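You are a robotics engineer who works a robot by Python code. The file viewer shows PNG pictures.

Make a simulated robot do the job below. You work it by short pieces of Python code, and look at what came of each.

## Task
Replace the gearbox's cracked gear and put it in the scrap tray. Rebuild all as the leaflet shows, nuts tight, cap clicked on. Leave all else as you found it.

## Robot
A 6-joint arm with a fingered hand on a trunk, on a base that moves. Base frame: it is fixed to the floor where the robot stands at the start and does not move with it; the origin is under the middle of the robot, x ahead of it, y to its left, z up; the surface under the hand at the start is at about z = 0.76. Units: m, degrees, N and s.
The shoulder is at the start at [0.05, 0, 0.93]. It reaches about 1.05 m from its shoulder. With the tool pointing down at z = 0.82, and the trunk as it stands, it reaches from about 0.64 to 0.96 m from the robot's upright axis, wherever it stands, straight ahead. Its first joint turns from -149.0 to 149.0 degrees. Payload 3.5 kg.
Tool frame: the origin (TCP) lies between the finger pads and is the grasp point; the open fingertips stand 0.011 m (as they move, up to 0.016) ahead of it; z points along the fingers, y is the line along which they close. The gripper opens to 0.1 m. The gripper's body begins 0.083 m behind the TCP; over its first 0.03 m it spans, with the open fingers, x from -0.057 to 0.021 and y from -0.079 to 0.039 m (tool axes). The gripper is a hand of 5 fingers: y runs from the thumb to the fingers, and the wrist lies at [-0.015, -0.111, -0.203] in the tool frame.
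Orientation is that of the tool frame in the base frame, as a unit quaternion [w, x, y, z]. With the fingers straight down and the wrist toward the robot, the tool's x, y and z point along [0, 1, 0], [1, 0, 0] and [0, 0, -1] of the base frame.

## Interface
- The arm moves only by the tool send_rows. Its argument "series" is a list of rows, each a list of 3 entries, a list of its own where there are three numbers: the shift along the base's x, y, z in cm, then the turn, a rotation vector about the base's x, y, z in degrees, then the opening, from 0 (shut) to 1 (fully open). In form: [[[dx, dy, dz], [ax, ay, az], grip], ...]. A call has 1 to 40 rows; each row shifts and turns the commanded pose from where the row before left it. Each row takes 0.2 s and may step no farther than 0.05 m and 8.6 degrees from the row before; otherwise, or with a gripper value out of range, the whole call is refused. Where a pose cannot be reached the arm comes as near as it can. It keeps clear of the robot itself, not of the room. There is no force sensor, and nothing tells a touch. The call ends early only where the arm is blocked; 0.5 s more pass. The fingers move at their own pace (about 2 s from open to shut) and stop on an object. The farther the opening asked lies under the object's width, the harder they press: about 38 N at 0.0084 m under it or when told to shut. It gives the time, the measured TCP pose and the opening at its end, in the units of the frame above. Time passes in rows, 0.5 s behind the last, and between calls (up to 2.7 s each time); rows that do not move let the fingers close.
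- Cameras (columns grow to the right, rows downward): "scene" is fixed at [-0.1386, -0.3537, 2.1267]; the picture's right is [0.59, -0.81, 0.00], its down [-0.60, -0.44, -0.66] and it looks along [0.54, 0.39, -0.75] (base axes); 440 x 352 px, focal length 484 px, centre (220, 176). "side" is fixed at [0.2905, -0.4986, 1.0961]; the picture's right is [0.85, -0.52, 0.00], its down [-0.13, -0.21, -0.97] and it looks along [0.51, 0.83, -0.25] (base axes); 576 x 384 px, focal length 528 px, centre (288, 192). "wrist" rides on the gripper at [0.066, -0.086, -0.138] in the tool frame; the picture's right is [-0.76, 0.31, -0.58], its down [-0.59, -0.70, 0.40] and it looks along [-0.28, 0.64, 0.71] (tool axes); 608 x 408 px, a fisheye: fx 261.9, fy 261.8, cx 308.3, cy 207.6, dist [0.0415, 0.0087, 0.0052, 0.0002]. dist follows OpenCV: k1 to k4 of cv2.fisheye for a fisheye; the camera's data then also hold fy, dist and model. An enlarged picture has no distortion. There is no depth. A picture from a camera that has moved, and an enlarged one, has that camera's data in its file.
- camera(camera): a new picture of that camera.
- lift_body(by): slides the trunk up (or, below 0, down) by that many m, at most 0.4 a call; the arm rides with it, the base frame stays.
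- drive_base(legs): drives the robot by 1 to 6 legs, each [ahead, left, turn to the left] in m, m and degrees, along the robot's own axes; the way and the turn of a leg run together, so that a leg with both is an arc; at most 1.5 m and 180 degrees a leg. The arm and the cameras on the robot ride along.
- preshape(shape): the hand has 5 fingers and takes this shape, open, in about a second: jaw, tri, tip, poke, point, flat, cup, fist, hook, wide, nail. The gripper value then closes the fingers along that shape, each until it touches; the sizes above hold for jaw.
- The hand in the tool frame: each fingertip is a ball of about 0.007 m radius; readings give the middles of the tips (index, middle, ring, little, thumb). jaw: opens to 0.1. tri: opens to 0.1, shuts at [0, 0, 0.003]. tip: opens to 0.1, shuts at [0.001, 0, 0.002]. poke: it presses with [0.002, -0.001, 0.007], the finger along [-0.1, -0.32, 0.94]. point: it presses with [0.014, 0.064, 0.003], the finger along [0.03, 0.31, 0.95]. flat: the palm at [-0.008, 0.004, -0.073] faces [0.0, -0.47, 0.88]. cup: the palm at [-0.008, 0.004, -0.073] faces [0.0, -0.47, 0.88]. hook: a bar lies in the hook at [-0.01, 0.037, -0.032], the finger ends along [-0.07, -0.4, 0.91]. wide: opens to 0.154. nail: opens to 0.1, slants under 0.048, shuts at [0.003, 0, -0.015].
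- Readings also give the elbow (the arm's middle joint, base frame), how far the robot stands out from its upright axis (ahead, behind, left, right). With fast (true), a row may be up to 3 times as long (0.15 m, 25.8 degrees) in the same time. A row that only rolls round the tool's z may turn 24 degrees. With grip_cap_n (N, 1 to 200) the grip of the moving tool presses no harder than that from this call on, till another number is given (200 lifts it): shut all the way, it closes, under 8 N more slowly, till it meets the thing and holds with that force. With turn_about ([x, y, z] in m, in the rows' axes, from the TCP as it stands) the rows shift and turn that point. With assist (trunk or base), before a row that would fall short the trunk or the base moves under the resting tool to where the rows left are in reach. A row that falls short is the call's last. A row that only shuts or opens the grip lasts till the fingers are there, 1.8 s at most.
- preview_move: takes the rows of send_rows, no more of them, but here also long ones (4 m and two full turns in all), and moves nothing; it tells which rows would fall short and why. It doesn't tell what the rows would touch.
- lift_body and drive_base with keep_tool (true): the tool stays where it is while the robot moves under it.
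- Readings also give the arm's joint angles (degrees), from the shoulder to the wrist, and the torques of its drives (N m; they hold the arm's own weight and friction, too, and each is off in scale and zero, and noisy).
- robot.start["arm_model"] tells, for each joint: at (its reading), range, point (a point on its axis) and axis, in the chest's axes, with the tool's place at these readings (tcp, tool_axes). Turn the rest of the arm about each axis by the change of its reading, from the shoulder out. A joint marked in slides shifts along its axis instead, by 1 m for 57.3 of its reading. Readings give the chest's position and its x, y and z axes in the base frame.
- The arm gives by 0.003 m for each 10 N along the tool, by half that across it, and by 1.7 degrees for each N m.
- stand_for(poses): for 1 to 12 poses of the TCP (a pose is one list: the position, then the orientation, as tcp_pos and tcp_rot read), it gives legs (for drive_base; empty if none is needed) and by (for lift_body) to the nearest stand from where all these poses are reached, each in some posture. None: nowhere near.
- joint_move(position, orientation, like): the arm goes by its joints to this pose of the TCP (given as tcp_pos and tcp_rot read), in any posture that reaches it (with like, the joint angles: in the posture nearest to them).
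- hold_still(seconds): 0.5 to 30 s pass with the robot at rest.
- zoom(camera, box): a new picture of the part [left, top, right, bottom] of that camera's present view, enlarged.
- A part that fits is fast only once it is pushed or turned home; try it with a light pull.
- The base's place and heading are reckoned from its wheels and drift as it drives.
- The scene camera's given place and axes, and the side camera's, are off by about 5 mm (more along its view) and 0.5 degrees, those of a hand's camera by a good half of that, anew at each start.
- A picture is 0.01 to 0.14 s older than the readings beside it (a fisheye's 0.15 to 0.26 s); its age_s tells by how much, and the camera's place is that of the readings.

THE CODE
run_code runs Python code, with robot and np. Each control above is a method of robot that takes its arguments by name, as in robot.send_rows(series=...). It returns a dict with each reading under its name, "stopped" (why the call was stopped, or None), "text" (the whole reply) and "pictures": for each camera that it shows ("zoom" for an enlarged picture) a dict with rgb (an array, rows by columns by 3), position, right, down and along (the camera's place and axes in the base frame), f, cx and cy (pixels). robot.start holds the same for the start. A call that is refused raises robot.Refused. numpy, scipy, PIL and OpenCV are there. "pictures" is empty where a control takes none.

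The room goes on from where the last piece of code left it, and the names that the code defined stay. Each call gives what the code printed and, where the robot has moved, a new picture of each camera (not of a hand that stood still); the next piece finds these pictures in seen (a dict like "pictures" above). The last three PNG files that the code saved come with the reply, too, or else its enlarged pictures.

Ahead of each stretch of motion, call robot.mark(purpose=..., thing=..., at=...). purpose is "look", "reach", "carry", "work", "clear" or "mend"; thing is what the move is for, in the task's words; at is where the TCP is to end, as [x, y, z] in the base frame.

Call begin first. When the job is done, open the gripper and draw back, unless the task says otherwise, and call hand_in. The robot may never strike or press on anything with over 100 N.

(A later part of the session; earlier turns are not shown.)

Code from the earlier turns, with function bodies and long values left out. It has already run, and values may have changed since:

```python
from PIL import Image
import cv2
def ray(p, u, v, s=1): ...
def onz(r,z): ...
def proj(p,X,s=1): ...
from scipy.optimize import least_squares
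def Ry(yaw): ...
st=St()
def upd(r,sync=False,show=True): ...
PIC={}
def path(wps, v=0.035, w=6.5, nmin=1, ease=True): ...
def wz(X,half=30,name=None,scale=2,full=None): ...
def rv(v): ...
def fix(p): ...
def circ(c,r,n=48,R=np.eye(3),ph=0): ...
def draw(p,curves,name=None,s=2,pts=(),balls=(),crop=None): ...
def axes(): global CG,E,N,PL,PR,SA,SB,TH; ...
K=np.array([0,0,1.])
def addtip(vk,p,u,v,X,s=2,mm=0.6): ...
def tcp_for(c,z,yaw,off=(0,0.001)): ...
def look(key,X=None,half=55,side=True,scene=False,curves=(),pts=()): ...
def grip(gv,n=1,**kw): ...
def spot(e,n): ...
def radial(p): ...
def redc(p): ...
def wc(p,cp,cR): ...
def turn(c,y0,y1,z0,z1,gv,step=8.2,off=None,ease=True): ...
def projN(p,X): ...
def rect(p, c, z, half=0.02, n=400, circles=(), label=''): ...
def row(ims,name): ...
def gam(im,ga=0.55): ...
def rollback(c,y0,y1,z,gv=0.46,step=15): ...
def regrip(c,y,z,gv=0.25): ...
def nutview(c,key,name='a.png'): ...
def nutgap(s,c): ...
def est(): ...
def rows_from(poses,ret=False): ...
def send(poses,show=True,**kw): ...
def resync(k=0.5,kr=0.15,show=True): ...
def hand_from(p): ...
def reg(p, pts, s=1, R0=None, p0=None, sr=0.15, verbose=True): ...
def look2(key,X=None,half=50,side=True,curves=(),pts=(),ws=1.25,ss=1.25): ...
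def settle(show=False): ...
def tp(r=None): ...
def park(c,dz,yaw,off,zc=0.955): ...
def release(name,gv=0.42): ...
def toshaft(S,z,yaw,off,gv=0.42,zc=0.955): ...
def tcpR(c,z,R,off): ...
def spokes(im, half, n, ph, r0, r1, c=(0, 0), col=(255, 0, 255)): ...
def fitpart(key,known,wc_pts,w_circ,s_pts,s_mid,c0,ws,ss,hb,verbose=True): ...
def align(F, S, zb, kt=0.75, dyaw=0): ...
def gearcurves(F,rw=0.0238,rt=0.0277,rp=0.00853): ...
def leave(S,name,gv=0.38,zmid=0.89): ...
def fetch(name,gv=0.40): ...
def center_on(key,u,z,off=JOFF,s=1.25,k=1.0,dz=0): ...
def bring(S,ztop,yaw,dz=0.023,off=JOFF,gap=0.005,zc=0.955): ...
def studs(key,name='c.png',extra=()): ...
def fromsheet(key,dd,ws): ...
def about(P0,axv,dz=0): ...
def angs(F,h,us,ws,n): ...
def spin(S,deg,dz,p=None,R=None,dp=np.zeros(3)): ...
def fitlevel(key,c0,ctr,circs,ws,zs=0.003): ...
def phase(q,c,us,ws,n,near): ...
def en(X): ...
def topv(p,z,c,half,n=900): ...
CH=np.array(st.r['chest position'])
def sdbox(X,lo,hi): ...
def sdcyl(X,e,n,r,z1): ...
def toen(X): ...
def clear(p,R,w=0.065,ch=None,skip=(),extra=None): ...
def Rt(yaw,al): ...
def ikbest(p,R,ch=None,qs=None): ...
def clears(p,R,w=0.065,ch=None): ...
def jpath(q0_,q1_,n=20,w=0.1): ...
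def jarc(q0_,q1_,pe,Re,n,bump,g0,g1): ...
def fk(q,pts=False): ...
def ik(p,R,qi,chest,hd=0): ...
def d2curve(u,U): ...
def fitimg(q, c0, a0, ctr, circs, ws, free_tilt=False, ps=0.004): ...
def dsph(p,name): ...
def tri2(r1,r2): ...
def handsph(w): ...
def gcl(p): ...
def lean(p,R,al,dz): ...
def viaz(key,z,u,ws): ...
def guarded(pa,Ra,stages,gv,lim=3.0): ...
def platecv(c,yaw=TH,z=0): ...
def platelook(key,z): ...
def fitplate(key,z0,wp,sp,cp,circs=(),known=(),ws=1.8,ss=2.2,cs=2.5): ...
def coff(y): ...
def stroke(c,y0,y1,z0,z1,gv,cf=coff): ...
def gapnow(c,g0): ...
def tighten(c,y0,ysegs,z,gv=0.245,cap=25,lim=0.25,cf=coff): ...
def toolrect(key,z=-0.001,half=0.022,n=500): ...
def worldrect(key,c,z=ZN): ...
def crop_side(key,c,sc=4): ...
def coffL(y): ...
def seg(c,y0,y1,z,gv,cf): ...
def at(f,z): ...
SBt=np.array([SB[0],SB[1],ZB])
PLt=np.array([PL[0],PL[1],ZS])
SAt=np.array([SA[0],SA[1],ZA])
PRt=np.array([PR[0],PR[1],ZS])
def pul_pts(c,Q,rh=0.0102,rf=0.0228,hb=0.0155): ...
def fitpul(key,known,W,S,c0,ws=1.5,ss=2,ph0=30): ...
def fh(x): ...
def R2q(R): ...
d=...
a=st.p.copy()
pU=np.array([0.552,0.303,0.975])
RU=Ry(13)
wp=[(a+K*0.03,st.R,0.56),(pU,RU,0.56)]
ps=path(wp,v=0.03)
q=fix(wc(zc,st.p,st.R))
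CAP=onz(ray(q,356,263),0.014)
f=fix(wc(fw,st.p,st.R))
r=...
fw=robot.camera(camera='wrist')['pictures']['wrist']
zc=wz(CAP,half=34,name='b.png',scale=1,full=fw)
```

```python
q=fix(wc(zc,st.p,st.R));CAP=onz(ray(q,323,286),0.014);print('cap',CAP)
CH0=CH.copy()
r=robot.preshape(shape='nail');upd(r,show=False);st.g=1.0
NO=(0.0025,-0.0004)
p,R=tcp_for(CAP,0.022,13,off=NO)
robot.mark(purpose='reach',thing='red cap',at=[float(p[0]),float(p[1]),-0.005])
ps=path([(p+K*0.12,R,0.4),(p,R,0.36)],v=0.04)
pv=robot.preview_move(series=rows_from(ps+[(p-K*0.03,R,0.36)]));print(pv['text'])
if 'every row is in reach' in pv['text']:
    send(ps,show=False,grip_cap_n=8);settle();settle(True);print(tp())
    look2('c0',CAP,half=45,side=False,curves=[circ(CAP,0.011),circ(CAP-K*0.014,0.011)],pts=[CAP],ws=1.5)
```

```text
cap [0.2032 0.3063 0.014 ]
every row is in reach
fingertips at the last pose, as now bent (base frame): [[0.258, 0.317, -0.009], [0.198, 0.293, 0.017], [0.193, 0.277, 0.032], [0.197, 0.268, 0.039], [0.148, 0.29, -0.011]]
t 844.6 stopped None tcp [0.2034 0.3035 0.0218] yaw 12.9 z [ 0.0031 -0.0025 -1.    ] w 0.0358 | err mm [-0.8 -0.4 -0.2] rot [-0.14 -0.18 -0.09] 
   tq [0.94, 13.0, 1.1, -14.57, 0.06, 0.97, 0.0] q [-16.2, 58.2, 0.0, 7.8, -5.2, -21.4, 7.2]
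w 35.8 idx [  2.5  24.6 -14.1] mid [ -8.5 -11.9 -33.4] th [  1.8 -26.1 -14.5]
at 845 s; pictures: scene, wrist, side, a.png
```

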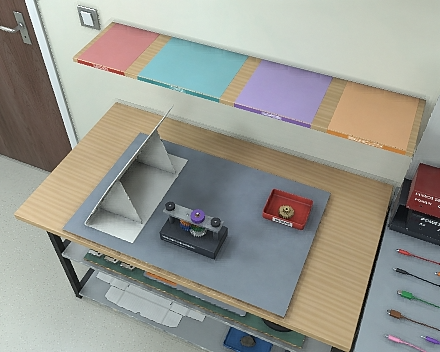

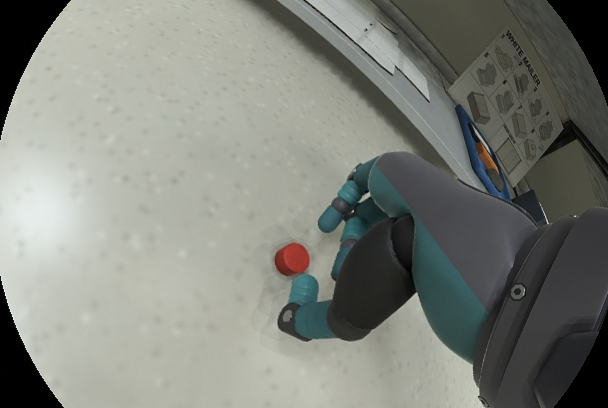

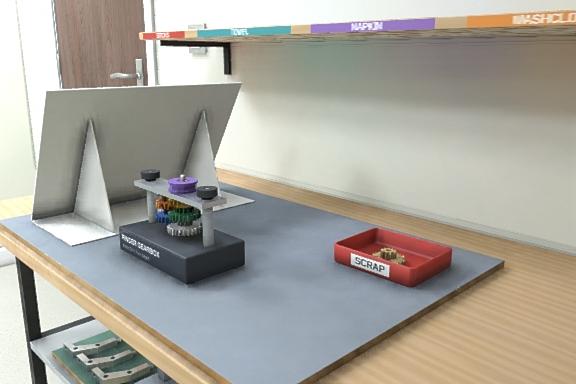

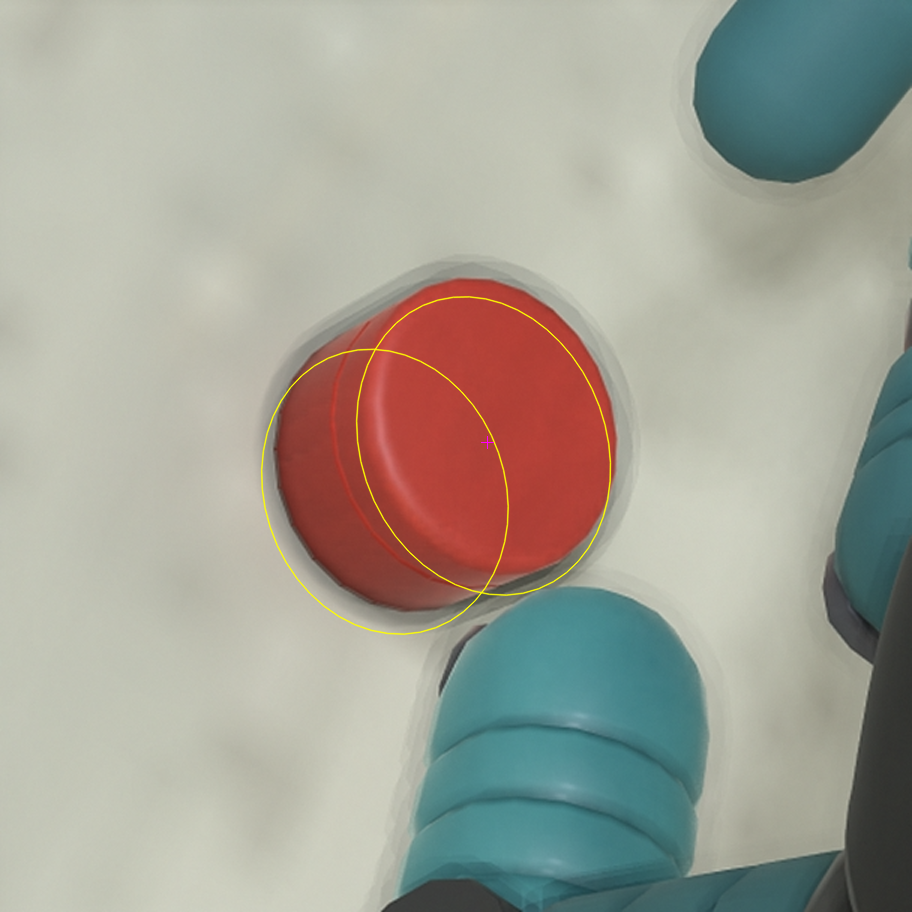

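```python
from scipy.spatial import ConvexHull
def redmask(im):
    im=im.astype(float);return (im[...,0]-0.5*(im[...,1]+im[...,2]))/(im.sum(-1)/3+15)
def redpts(p,th=0.45,teal=True):
    m=cv2.GaussianBlur(redmask(p['rgb']).astype(np.float32),(0,0),0.7);k=4
    M=cv2.resize(m,None,fx=k,fy=k,interpolation=cv2.INTER_CUBIC)
    b=(M>th).astype(np.uint8);n,l,stt,_=cv2.connectedComponentsWithStats(b);i=1+stt[1:,4].argmax()
    cs,_=cv2.findContours((l==i).astype(np.uint8),cv2.RETR_EXTERNAL,cv2.CHAIN_APPROX_NONE);c=max(cs,key=len)[::8,0]
    u=(c+0.5)/k-0.5
    if teal:
        im=p['rgb'].astype(int);t=((im[...,1]-im[...,0]>25)&(im[...,2]-im[...,0]>25)).astype(np.uint8);t=cv2.dilate(t,np.ones((13,13),np.uint8))
        u=u[t[np.round(u[:,1]).astype(int),np.round(u[:,0]).astype(int)]==0]
    return u
def capmodel(c,a,r,h=0.0142,e=0.0012):
    a=a/np.linalg.norm(a);x=np.cross(a,[0.3,1,0]);x/=np.linalg.norm(x);y=np.cross(a,x);t=np.linspace(0,2*np.pi,90,endpoint=False);D=np.outer(np.cos(t),x)+np.outer(np.sin(t),y)
    rings=[(r-e+e*np.cos(b),e*np.sin(b)-e) for b in np.radians([0,30,60,90])]+[(r,-h)]
    return np.vstack([c+D*rr+a*z for rr,z in rings])
def hulld(q,Xs,u):
    m=projN(q,Xs);H=ConvexHull(m);return (u@H.equations[:,:2].T+H.equations[:,2]).max(1)
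d=PIC['cap_g'];qg=fix(wc(d['w'],d['cp'],d['cR']));ug=redpts(qg,th=0.55)
d0=PIC['c0'];q0=fix(wc(d0['w'],d0['cp'],d0['cR']));u0=redpts(q0)
print([ (k,list(PIC[k].keys())) for k in ['p0','p1','p2','p3']])
for r_ in (0.0108,0.011,0.0112):
  for h_ in (0.013,0.014):
    so=least_squares(lambda x:hulld(q0,capmodel(x,K,r_,h_),u0),CAP,x_scale=1e-3,loss='soft_l1');print(r_,h_,so.x,np.abs(so.fun).mean().round(2),(d0['cR'].T@(so.x-d0['cp'])*1000).round(1))
so=least_squares(lambda x:hulld(q0,capmodel(x[:3],K,0.011,x[3],x[4]),u0),np.r_[CAP,0.014,0.001],x_scale=1e-3,loss='soft_l1');print(so.x,np.abs(so.fun).mean())
im=q0['rgb'].copy()
for u in u0: cv2.circle(im,(int(u[0]),int(u[1])),1,(0,255,0),-1)
im2=qg['rgb'].copy()
for u in ug: cv2.circle(im2,(int(u[0]),int(u[1])),1,(0,255,0),-1)
row([im,im2],'a.png')
cS=np.array([SB[0],SB[1],0.9217])
draw(d['s'],[circ(cS,0.011),circ(cS-K*0.0142,0.011)],'b.png',s=2);None
```

```text
[('p0', ['full', 'w', 's', 'tcp', 'R', 'cp', 'cR', 'tips', 'q']), ('p1', ['full', 'w', 's', 'tcp', 'R', 'cp', 'cR', 'tips', 'q']), ('p2', ['full', 'w', 's', 'tcp', 'R', 'cp', 'cR', 'tips', 'q']), ('p3', ['full', 'w', 's', 'tcp', 'R', 'cp', 'cR', 'tips', 'q', 'sc'])]
0.0108 0.013 [0.2027 0.3077 0.0178] 0.95 [ 4.1 -0.6  4.2]
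0.0108 0.014 [0.2044 0.307  0.0158] 0.65 [3.  0.9 6.2]
0.011 0.013 [0.2043 0.3071 0.0156] 1.1 [3.1 0.8 6.4]
0.011 0.014 [0.2058 0.3064 0.0136] 0.64 [2.  2.2 8.4]
0.0112 0.013 [0.2058 0.3064 0.0133] 1.27 [2.1 2.1 8.7]
0.0112 0.014 [0.2073 0.3057 0.0113] 0.68 [ 1.1  3.5 10.7]
[ 0.208   0.3054  0.0095  0.0138 -0.0003] 0.5449802778946583
at 845 s; pictures: a.png, b.png
```

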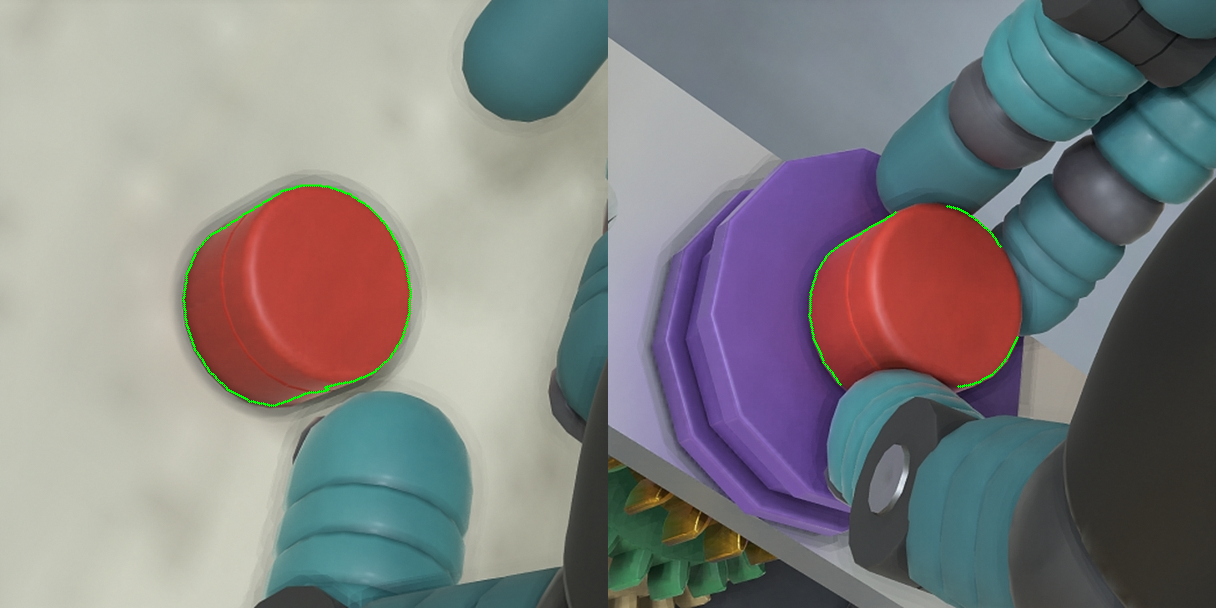

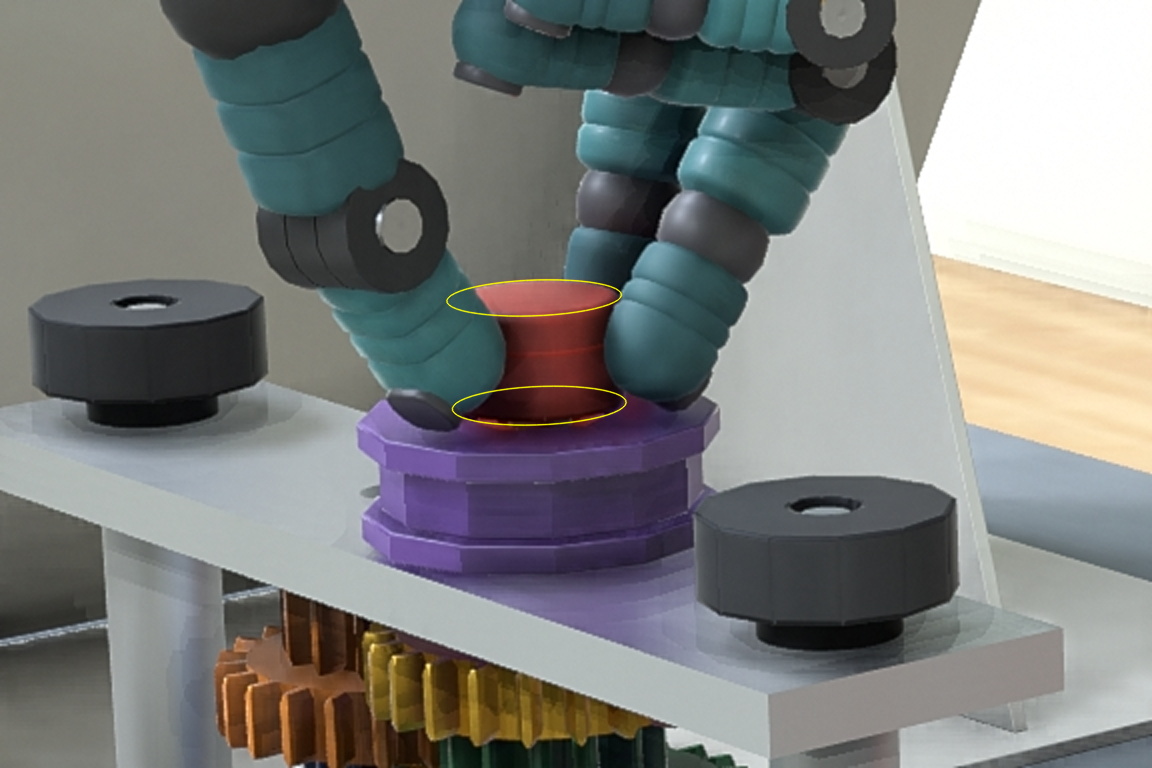

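```python
CAPc=np.array([0.2058,0.3064,0.0138])
p,R=tcp_for(CAPc,-0.0042,13,off=(0.0023,-0.0007))
send(path([(p+K*0.014,st.R,0.33),(p,st.R,0.32)],v=0.01),show=False);settle();settle(True);print(tp())
look2('c1',CAPc,half=45,side=False,curves=[circ(CAPc,0.011),circ(CAPc-K*0.014,0.011)],pts=[CAPc],ws=1.5)
def capfit(key,c0,r_=0.011,h_=0.014,th=0.45):
    d0=PIC[key];q0=fix(wc(d0['w'],d0['cp'],d0['cR']));u0=redpts(q0,th)
    so=least_squares(lambda x:hulld(q0,capmodel(x,K,r_,h_),u0),c0,x_scale=1e-3,loss='soft_l1');t=d0['cR'].T@(so.x-d0['cp']);print(so.x,np.abs(so.fun).mean().round(2),'in tool',(t*1000).round(1));return so.x,t
capfit('c1',CAPc)
d=PIC['c1'];draw(wc(d['w'],d['cp'],d['cR']),[circ(CAPc,0.011),circ(CAPc-K*0.014,0.011)],'a.png',s=1.5,balls=[d['cp']+d['cR']@t for t in d['tips'][[0,4]]]);None
```

```text
t 846.9 stopped None tcp [ 0.2063  0.3027 -0.0034] yaw 12.9 z [ 0.0031 -0.0025 -1.    ] w 0.0323 | err mm [-0.7 -1.6  0.8] rot [-0.14 -0.18 -0.09] 
   tq [0.97, 12.85, 1.29, -15.0, 0.03, 0.98, 0.01] q [-16.2, 56.4, 0.0, 8.7, -5.6, -19.6, 7.6]
w 32.3 idx [  1.1  24.3 -13.4] mid [ -8.5 -11.9 -33.4] th [  2.1 -23.2 -16.8]
[0.2058 0.3062 0.0124] 1.32 in tool [  2.2  -0.8 -16.6]
at 847 s; pictures: scene, wrist, side, a.png
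```

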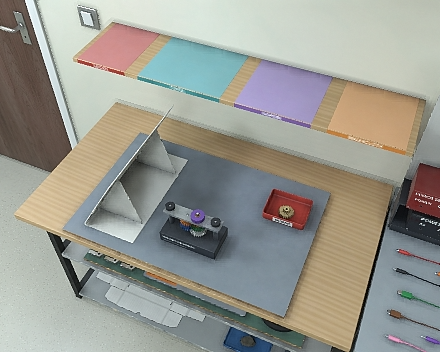

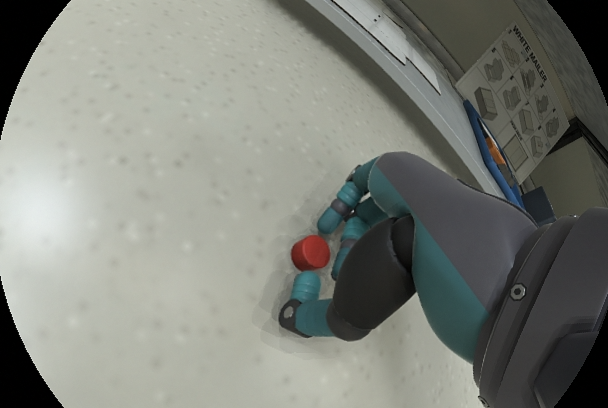

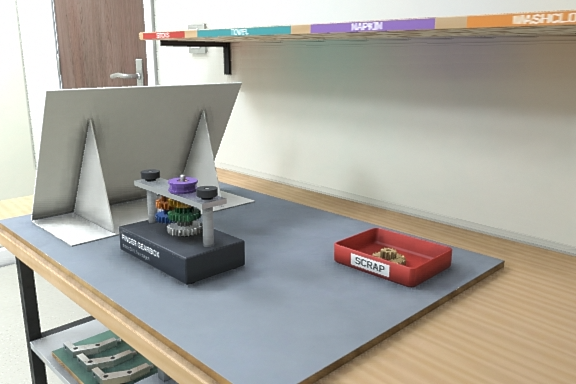

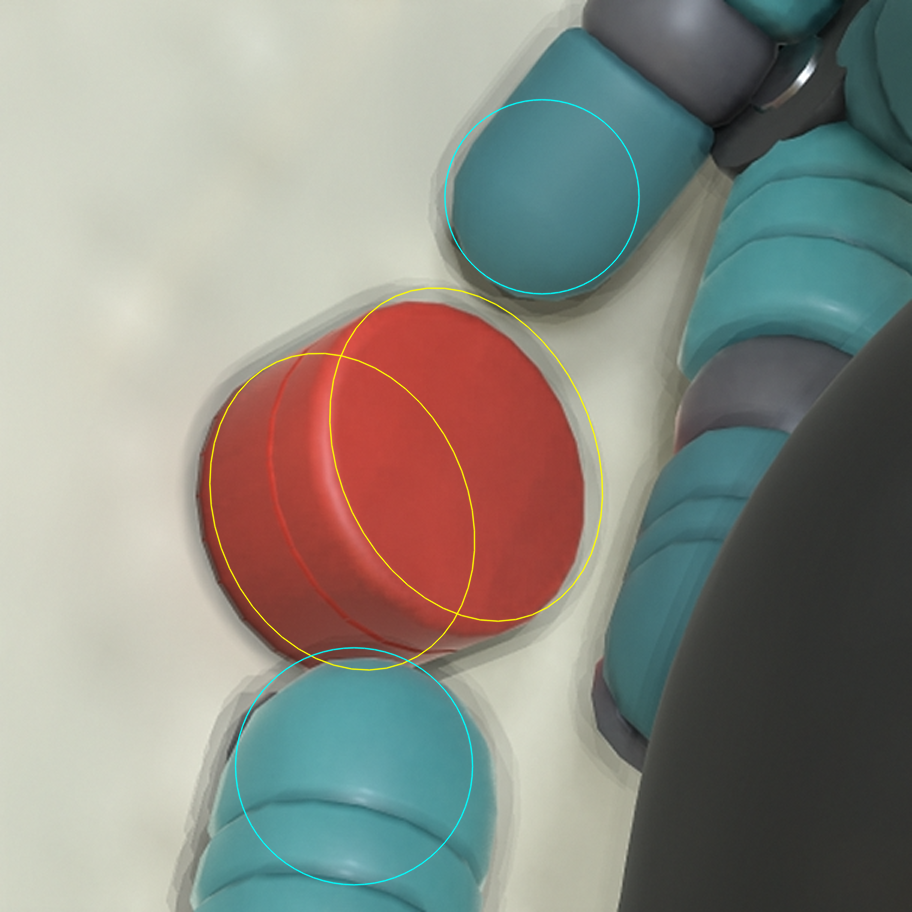

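```python
p=st.p-K*0.0027
send([(p,st.R,0.30)],show=False);settle(True)
send([(p,st.R,0.175)],show=False,grip_cap_n=8);settle();settle(True);print(tp())
look2('c2',CAPc,half=45,side=False,curves=[],pts=[CAPc],ws=1.5)
c2,t2=capfit('c2',CAPc)
d=PIC['c2'];draw(wc(d['w'],d['cp'],d['cR']),[circ(c2,0.011),circ(c2-K*0.014,0.011)],'a.png',s=1.5,balls=[d['cp']+d['cR']@t for t in d['tips'][[0,4]]]);None
```

```text
t 848.1 stopped None tcp [ 0.2072  0.3044 -0.0064] yaw 13.1 z [ 0.0044 -0.0009 -1.    ] w 0.0298 | err mm [0.2 0.1 0.5] rot [-0.05 -0.25  0.07] 
   tq [1.75, 11.49, 1.28, -13.72, 0.04, 0.54, -0.06] q [-16.2, 56.2, 0.0, 8.7, -5.6, -19.3, 7.6]
t 850.6 stopped None tcp [ 0.2072  0.3041 -0.0069] yaw 12.9 z [ 0.0031 -0.0025 -1.    ] w 0.0177 | err mm [ 0.2 -0.2  0. ] rot [-0.14 -0.18 -0.09] 
   tq [1.11, 12.03, 1.32, -13.91, 0.03, 0.73, 0.01] q [-16.2, 56.2, 0.0, 8.8, -5.6, -19.4, 7.6]
w 17.7 idx [  2.8  16.3 -15.1] mid [ -8.1 -14.9 -40. ] th [  2.7 -16.5 -15.2]
[0.2068 0.3077 0.0125] 0.47 in tool [  3.3   0.6 -19.4]
at 851 s; pictures: scene, wrist, side, a.png
```

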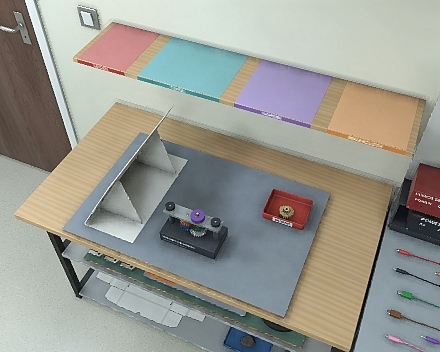

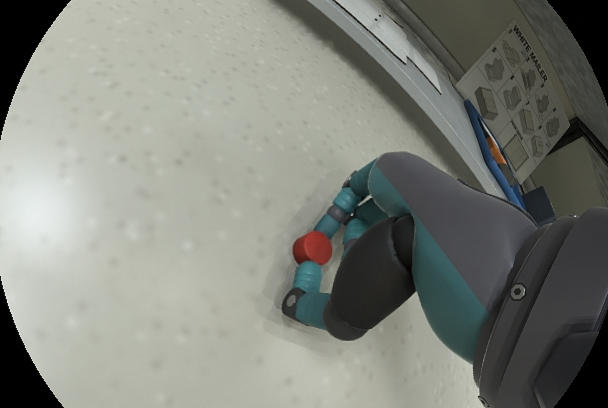

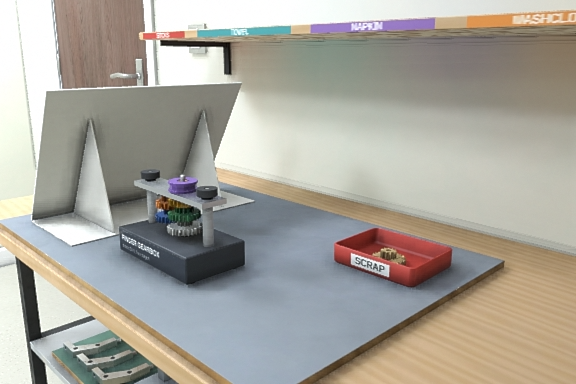

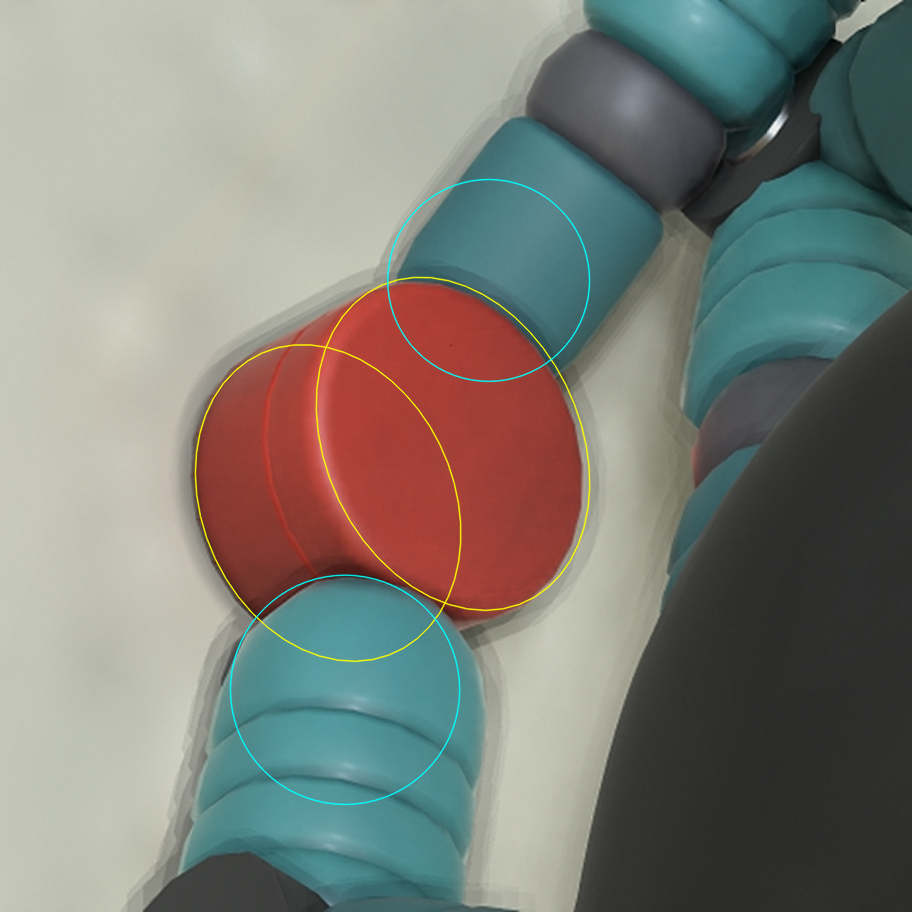

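```python
robot.mark(purpose='carry',thing='red cap',at=[0.569,0.258,0.91])
p=st.p.copy()
send([(p+K*z,st.R,st.g) for z in (0.005,0.013,0.021,0.03)],show=False);settle();settle(True);print(tp())
look2('c3',CAPc+K*0.03,half=45,side=False,curves=[],pts=[CAPc],ws=1.5)
c3,t3=capfit('c3',CAPc+K*0.03)
d=PIC['c3'];draw(wc(d['w'],d['cp'],d['cR']),[circ(c3,0.011),circ(c3-K*0.014,0.011)],'a.png',s=1.5,balls=[d['cp']+d['cR']@t for t in d['tips'][[0,4]]]);None
```

```text
t 852.9 stopped None tcp [0.2065 0.3028 0.022 ] yaw 12.9 z [ 0.0003 -0.0028 -1.    ] w 0.0178 | err mm [-0.5 -1.5 -1.1] rot [-0.16 -0.02 -0.09] 
   tq [0.96, 13.09, 1.17, -14.21, 0.09, 0.95, 0.01] q [-16.1, 58.5, 0.0, 7.9, -5.0, -21.7, 6.9]
w 17.8 idx [  2.9  16.  -13.9] mid [ -7.7 -12.6 -34.7] th [  2.7 -16.5 -15.2]
[0.2067 0.308  0.0423] 0.46 in tool [  3.6   0.6 -19.2]
at 853 s; pictures: scene, wrist, side, a.png
```

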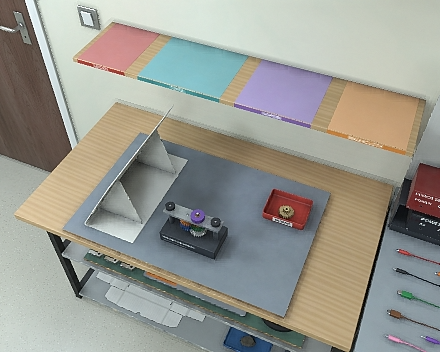

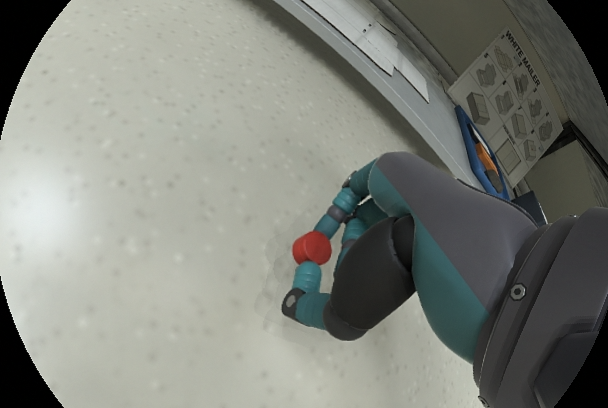

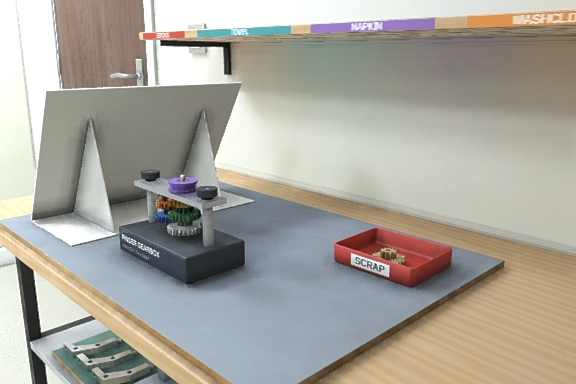

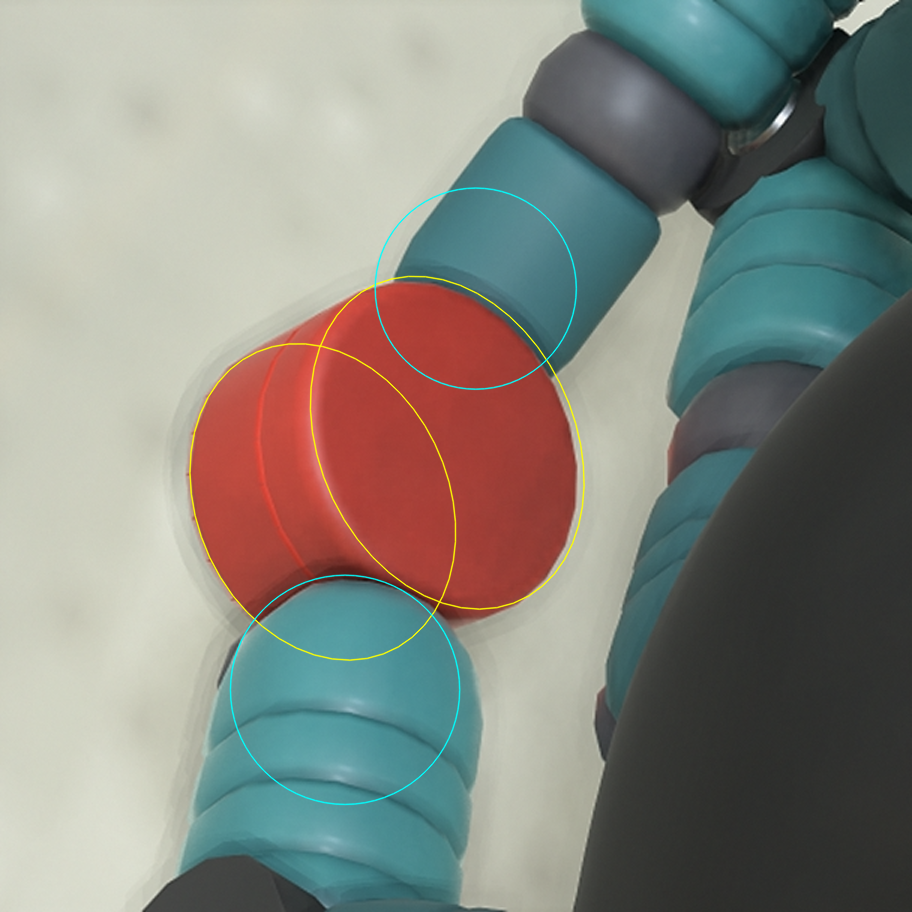

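```python
pT=np.array([0.21,0.275,0.365])
send(path([(pT,st.R,st.g)],v=0.04),show=False);settle(True);print(tp())
Xc=st.p+st.R@t3
look2('c4',Xc,half=45,side=False,curves=[],ws=1.5)
c4,t4=capfit('c4',Xc)
d=PIC['c4'];draw(wc(d['w'],d['cp'],d['cR']),[circ(Xc,0.011),circ(Xc-K*0.014,0.011)],'a.png',s=1.5);None
```

```text
t 856.2 stopped None tcp [0.2099 0.2744 0.3649] yaw 12.9 z [ 0.0031 -0.0025 -1.    ] w 0.017 | err mm [-0.1 -0.6 -0.1] rot [-0.14 -0.18 -0.09] 
   tq [0.86, 12.9, 1.35, -0.54, 0.14, 0.98, 0.03] q [-12.9, 92.1, 0.0, 2.4, 0.1, -55.2, -0.3]
w 17.0 idx [  2.9  16.  -13.9] mid [ -8.  -13.6 -33.5] th [  2.  -17.4 -15.3]
[0.2094 0.2786 0.3846] 0.53 in tool [  3.7   0.2 -19.6]
at 856 s; pictures: scene, wrist, side, a.png
```

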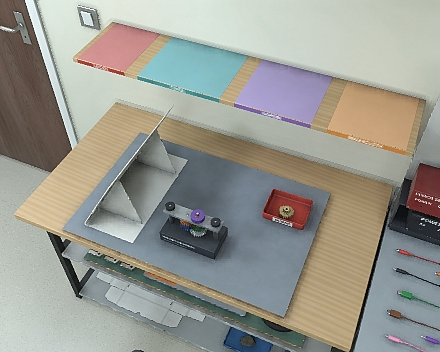

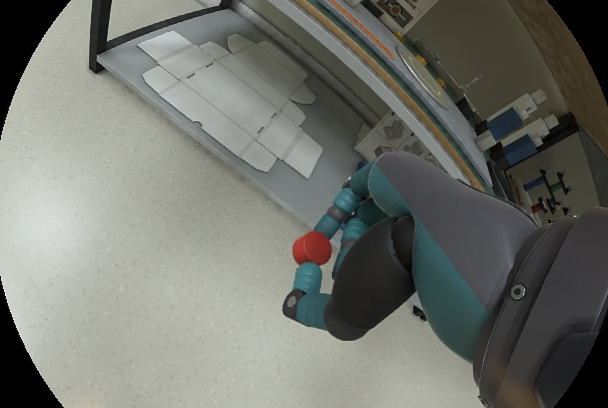

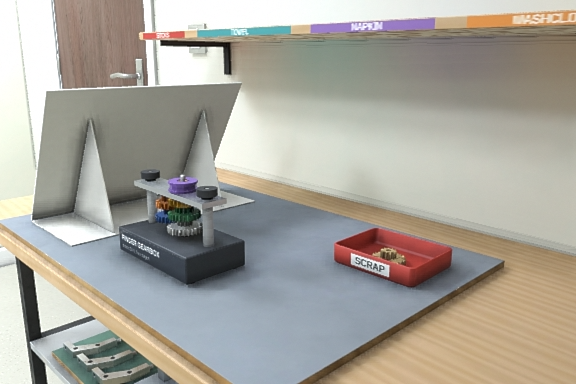

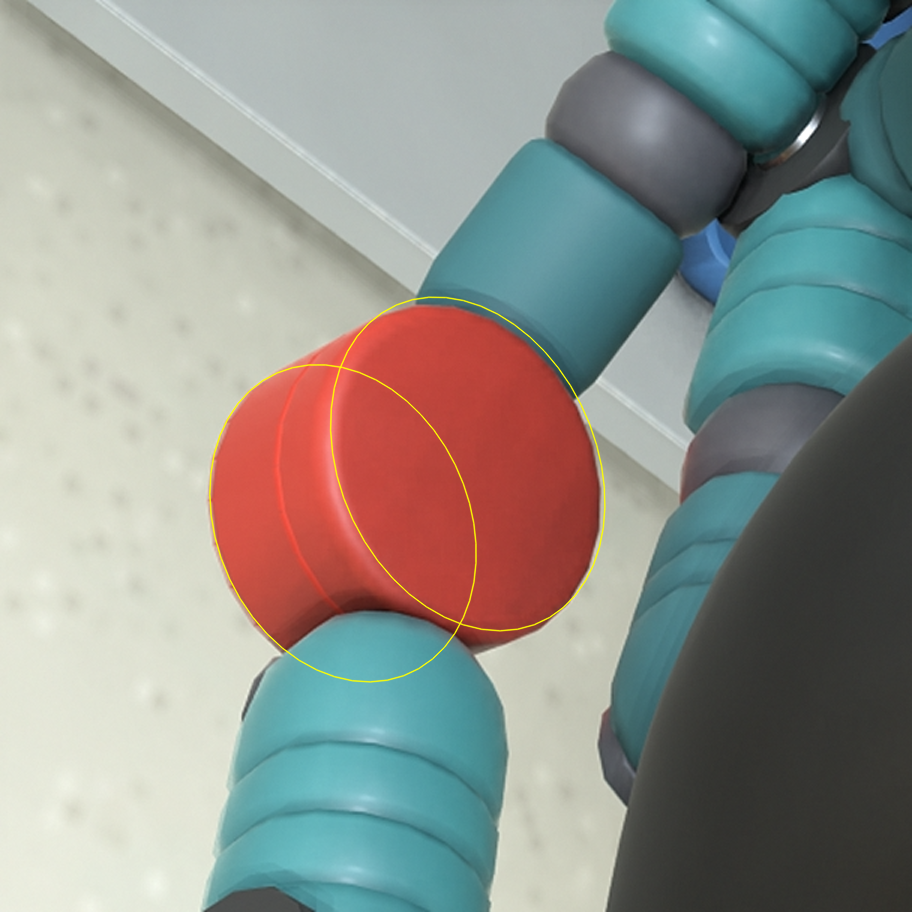

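```python
r=robot.lift_body(by=0.3);upd(r,sync=True,show=False)
if not r['stopped']:
    r=robot.lift_body(by=0.3);upd(r,sync=True)
print(tp(),r['chest position'],r['robot x, y, heading'])
Xc=st.p+st.R@t4
look2('c5',Xc,half=45,side=False,curves=[],ws=1.5)
c5,t5=capfit('c5',Xc)
d=PIC['c5'];draw(wc(d['w'],d['cp'],d['cR']),[circ(Xc,0.011),circ(Xc-K*0.014,0.011)],'a.png',s=1.5);None
```

```text
t 864.2 stopped None tcp [0.2106 0.2749 0.9644] yaw 12.9 z [ 0.0031 -0.0025 -1.    ] w 0.017 | err mm [0. 0. 0.] rot [0. 0. 0.] 
   tq [0.99, 13.34, 1.2, -0.67, 0.12, 0.9, -0.01] q [-12.9, 92.1, 0.0, 2.4, 0.1, -55.2, -0.3]
w 17.0 idx [  2.9  16.  -13.9] mid [ -8.  -13.6 -33.5] th [  2.  -17.4 -15.3] [-0.4539, 0.1207, 1.1472] [-0.4499, 0.1198, -0.0]
[0.2098 0.2787 0.9842] 0.59 in tool [  3.8   0.1 -19.9]
at 864 s; pictures: scene, wrist, side, a.png
```

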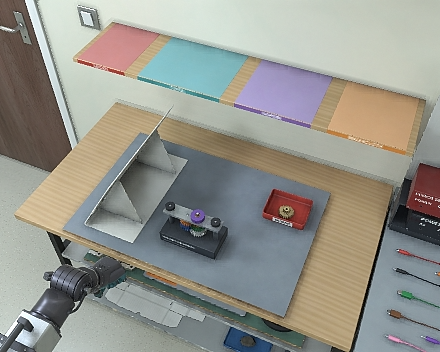

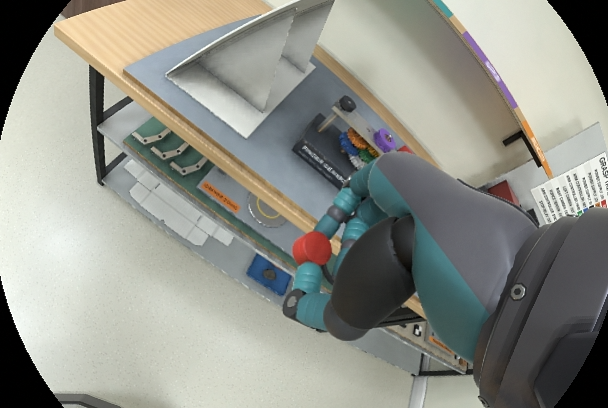

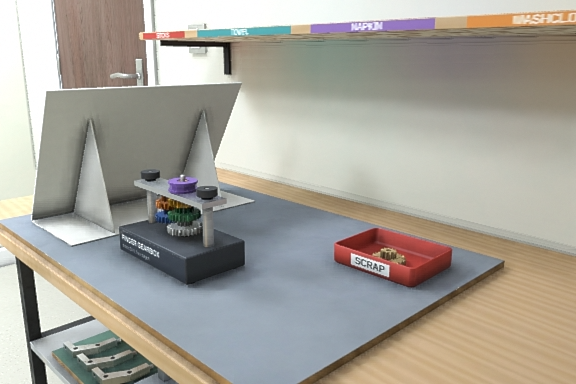

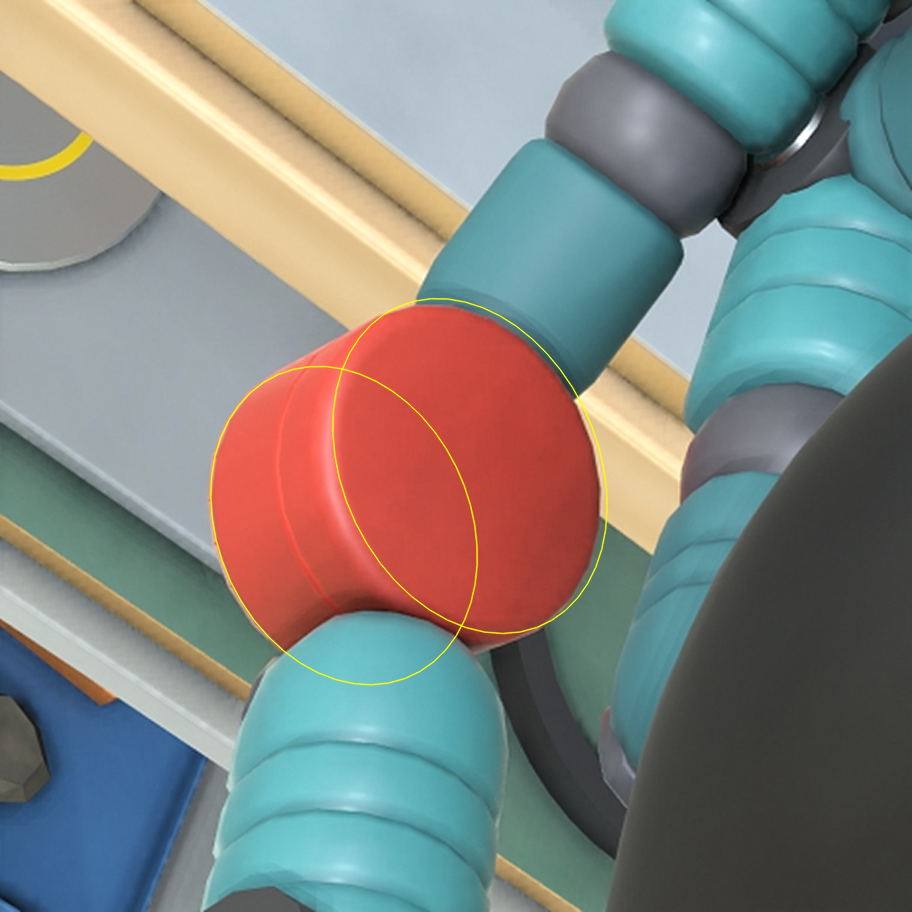

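```python
r=robot.drive_base(legs=[[0.35,0,0]]);upd(r,sync=True);print(tp(),r['chest position'],r['robot x, y, heading'])
CH=np.array(r['chest position'])
settle(True)
Xc=st.p+st.R@t5
look2('c6',Xc-K*0.03,half=60,curves=[circ(Xc,0.011),circ(Xc-K*0.014,0.011),circ(SBt,0.003)],pts=[SAt,PLt,PRt],ws=1.5,ss=2)
d=PIC['c6'];fw=wc(d['full'],st.p,st.R)
zA=wz((PLt+SBt)/2,half=75,full=fw);draw(wc(zA,st.p,st.R),[circ(PLt,0.003),circ(SAt,0.003),circ(SBt,0.003)],'c.png',pts=[PLt,SAt,SBt],s=1.5);None
```

```text
t 866.6 stopped None tcp [0.5577 0.2756 0.9641] yaw 13.2 z [ 0.0016 -0.0012 -1.    ] w 0.017 | err mm [0. 0. 0.] rot [0. 0. 0.] 
   tq [0.87, 12.75, 1.33, -0.74, 0.04, 1.1, 0.02] q [-12.9, 92.2, 0.0, 2.4, 0.1, -55.3, -0.3]
w 17.0 idx [  2.9  16.  -13.9] mid [ -8.  -13.6 -33.5] th [  2.  -17.4 -15.3] [-0.1061, 0.1202, 1.1471] [-0.1073, 0.1201, 0.1]
t 867.2 stopped None tcp [0.5578 0.2757 0.9638] yaw 13.2 z [ 0.0016 -0.0012 -1.    ] w 0.017 | err mm [ 0.1  0.1 -0.3] rot [0. 0. 0.] 
   tq [1.05, 13.35, 1.31, -0.93, 0.1, 0.99, -0.01] q [-12.9, 92.2, 0.0, 2.4, 0.1, -55.2, -0.3]
at 867 s; pictures: scene, wrist, side, a.png, b.png, c.png
```

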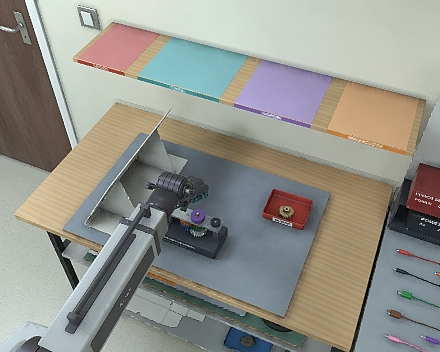

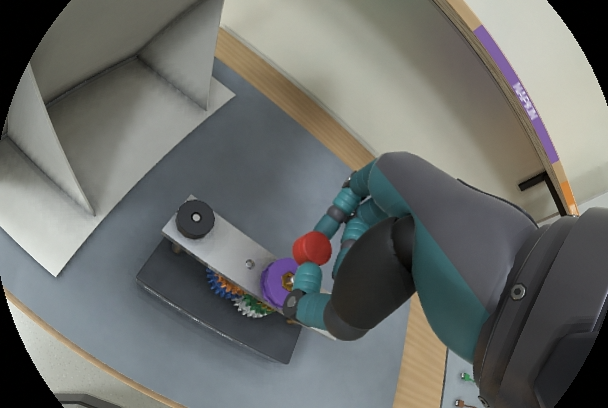

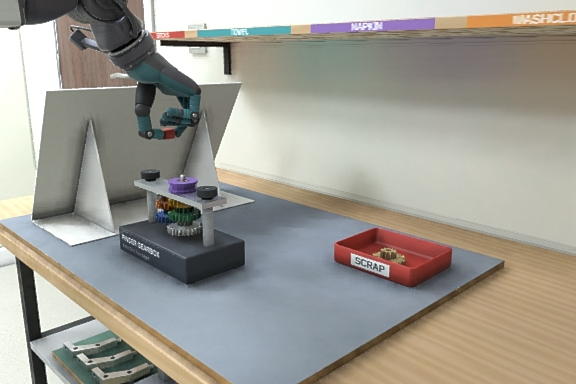

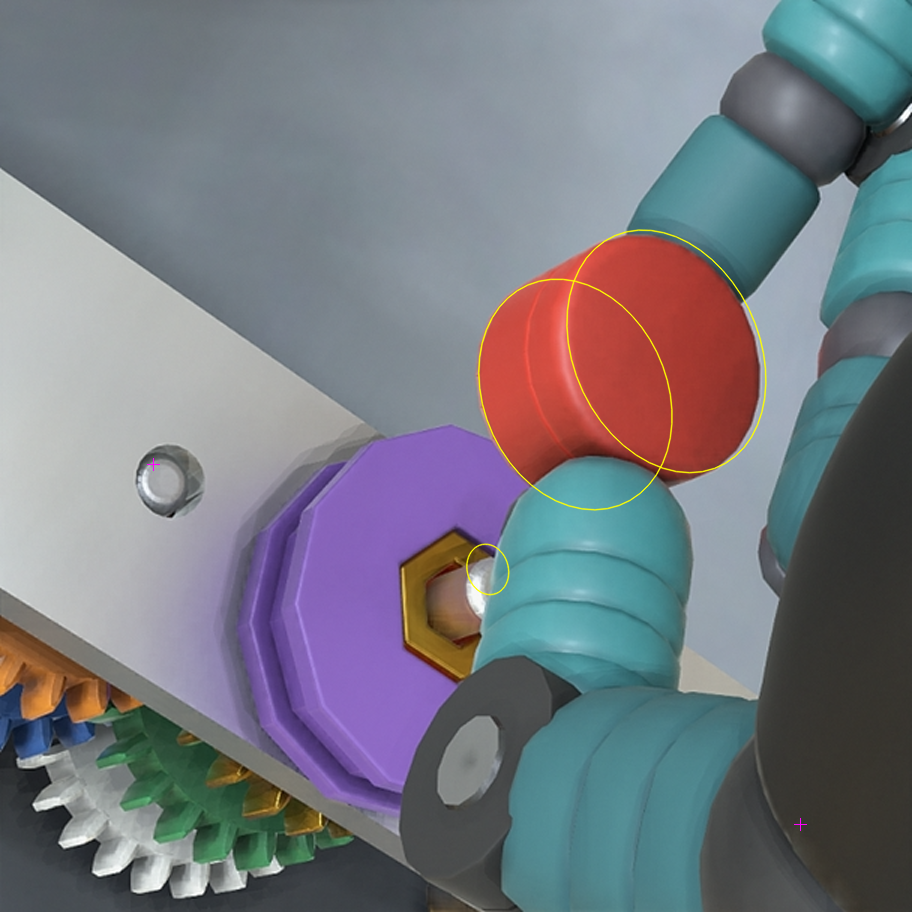

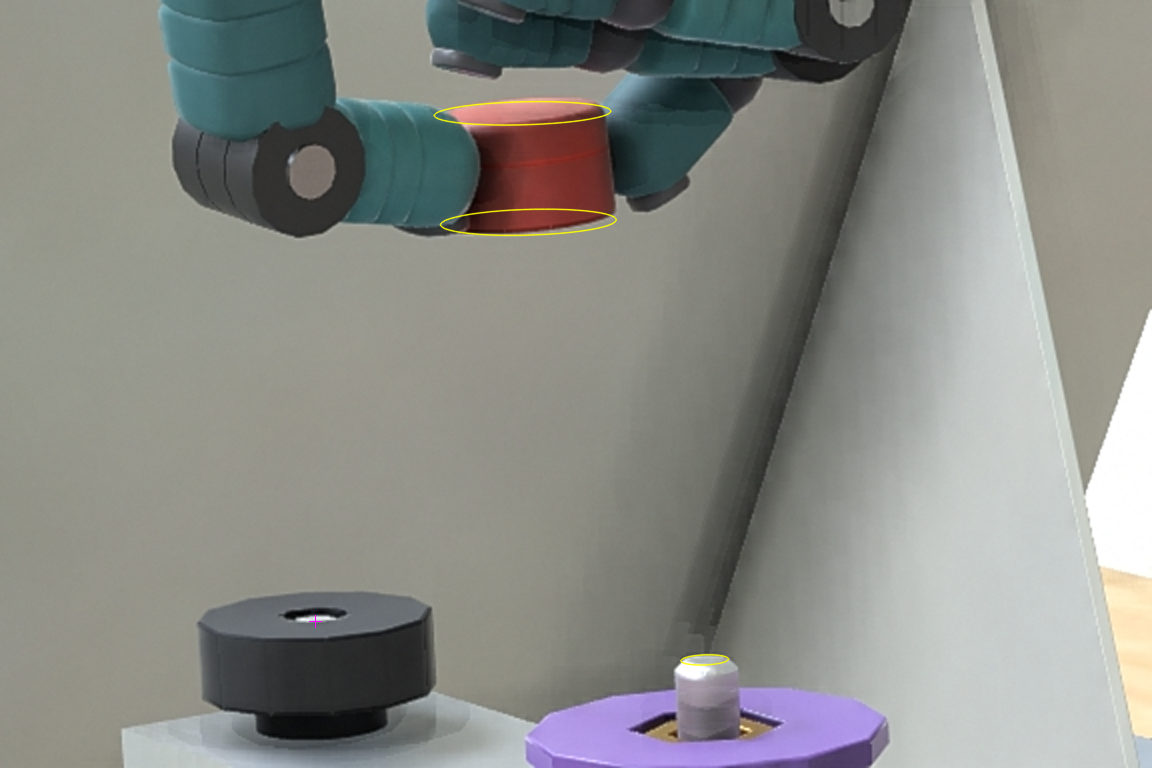

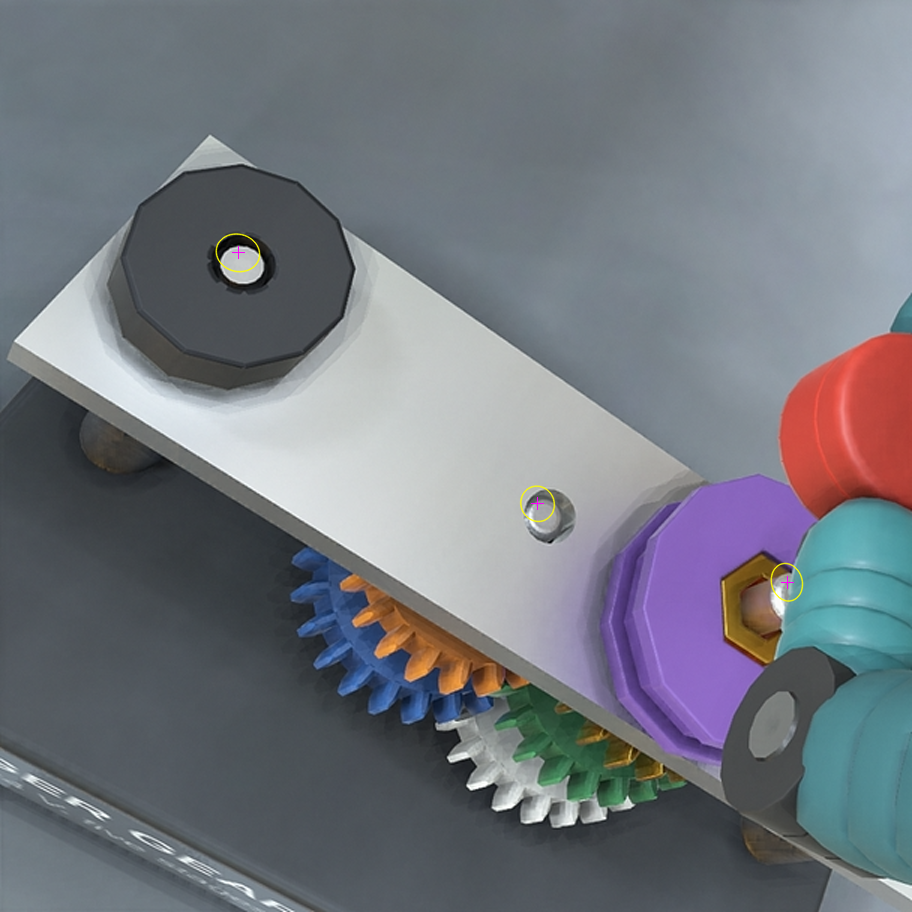

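```python
def fitcap(key,known,c0,ws=1.5,thw=0.45,ths=0.45,show=True,sel=None):
    d=PIC[key];w=d['w'];s=fix(d['s']);p0,R0=d['cp'],d['cR']
    uw=redpts(w,thw);us=redpts(s,ths)
    if sel: uw,us=sel(uw,us)
    def un(x): a=np.array([x[9],x[10],1.]);return fix(wc(w,p0+x[:3],rv(x[3:6])@R0)),c0+x[6:9],a/np.linalg.norm(a)
    def f(x):
        q,c,a=un(x);r=[];M=capmodel(c,a,0.011,0.014)
        for X,u in known: r+=list((proj(q,X,ws)-u)/(1.0*ws))
        r+=list(hulld(q,M,uw)/np.sqrt(len(uw)/8));r+=list(hulld(s,M,us)/np.sqrt(len(us)/16))
        return np.r_[r,x[:3]/0.003,x[3:6]/np.radians(0.25),x[9:]/0.1]
    so=least_squares(f,np.zeros(11),x_scale=1e-3,loss='soft_l1',f_scale=0.5);q,c,a=un(so.x);x=so.x;M=capmodel(c,a,0.011,0.014)
    print('hand-cmd',(x[:3]*1000).round(2),np.degrees(x[3:6]).round(2),'top',c,'bot-SB',((c-a*0.014-SB*[1,1,0])*1000).round(2),'tilt',np.degrees(a[:2]).round(2),'res',so.fun[:2*len(known)].round(1),np.abs(hulld(q,M,uw)).mean().round(2),np.abs(hulld(s,M,us)).mean().round(2))
    if show:
        for pic,uu,nm,sc in((q,uw,'a.png',1.5),(s,us,'b.png',2)):
            m=projN(pic,M);H=ConvexHull(m);im=draw(pic,[circ(SBt,0.003)],s=sc)
            cv2.polylines(im,[(((m[H.vertices]+0.5)*sc-0.5)*16).astype(np.int32)],True,(255,255,0),1,cv2.LINE_AA,4)
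            for u in uu: cv2.circle(im,(int((u[0]+0.5)*sc),int((u[1]+0.5)*sc)),1,(0,255,0),-1)
            Image.fromarray(im).save(nm)
    return dict(q=q,top=c,a=a,bot=c-a*0.014,hp=p0+x[:3],hR=rv(x[3:6])@R0,dp=x[:3])
kn=[(PLt,viaz('c6',zA,(241/1.5,264/1.5),1.5)),(SAt,(162,482))]
F=fitcap('c6',kn,Xc)
```

```text
hand-cmd [ 1.18  3.38 -1.43] [-1.01 -0.35 -0.25] top [0.5575 0.2839 0.9828] bot-SB [-12.38  24.51 968.9 ] tilt [-0.07  5.97] res [ 2.9  0.1 -0.4 -0.3] 1.41 1.19
at 867 s; pictures: a.png, b.png
```

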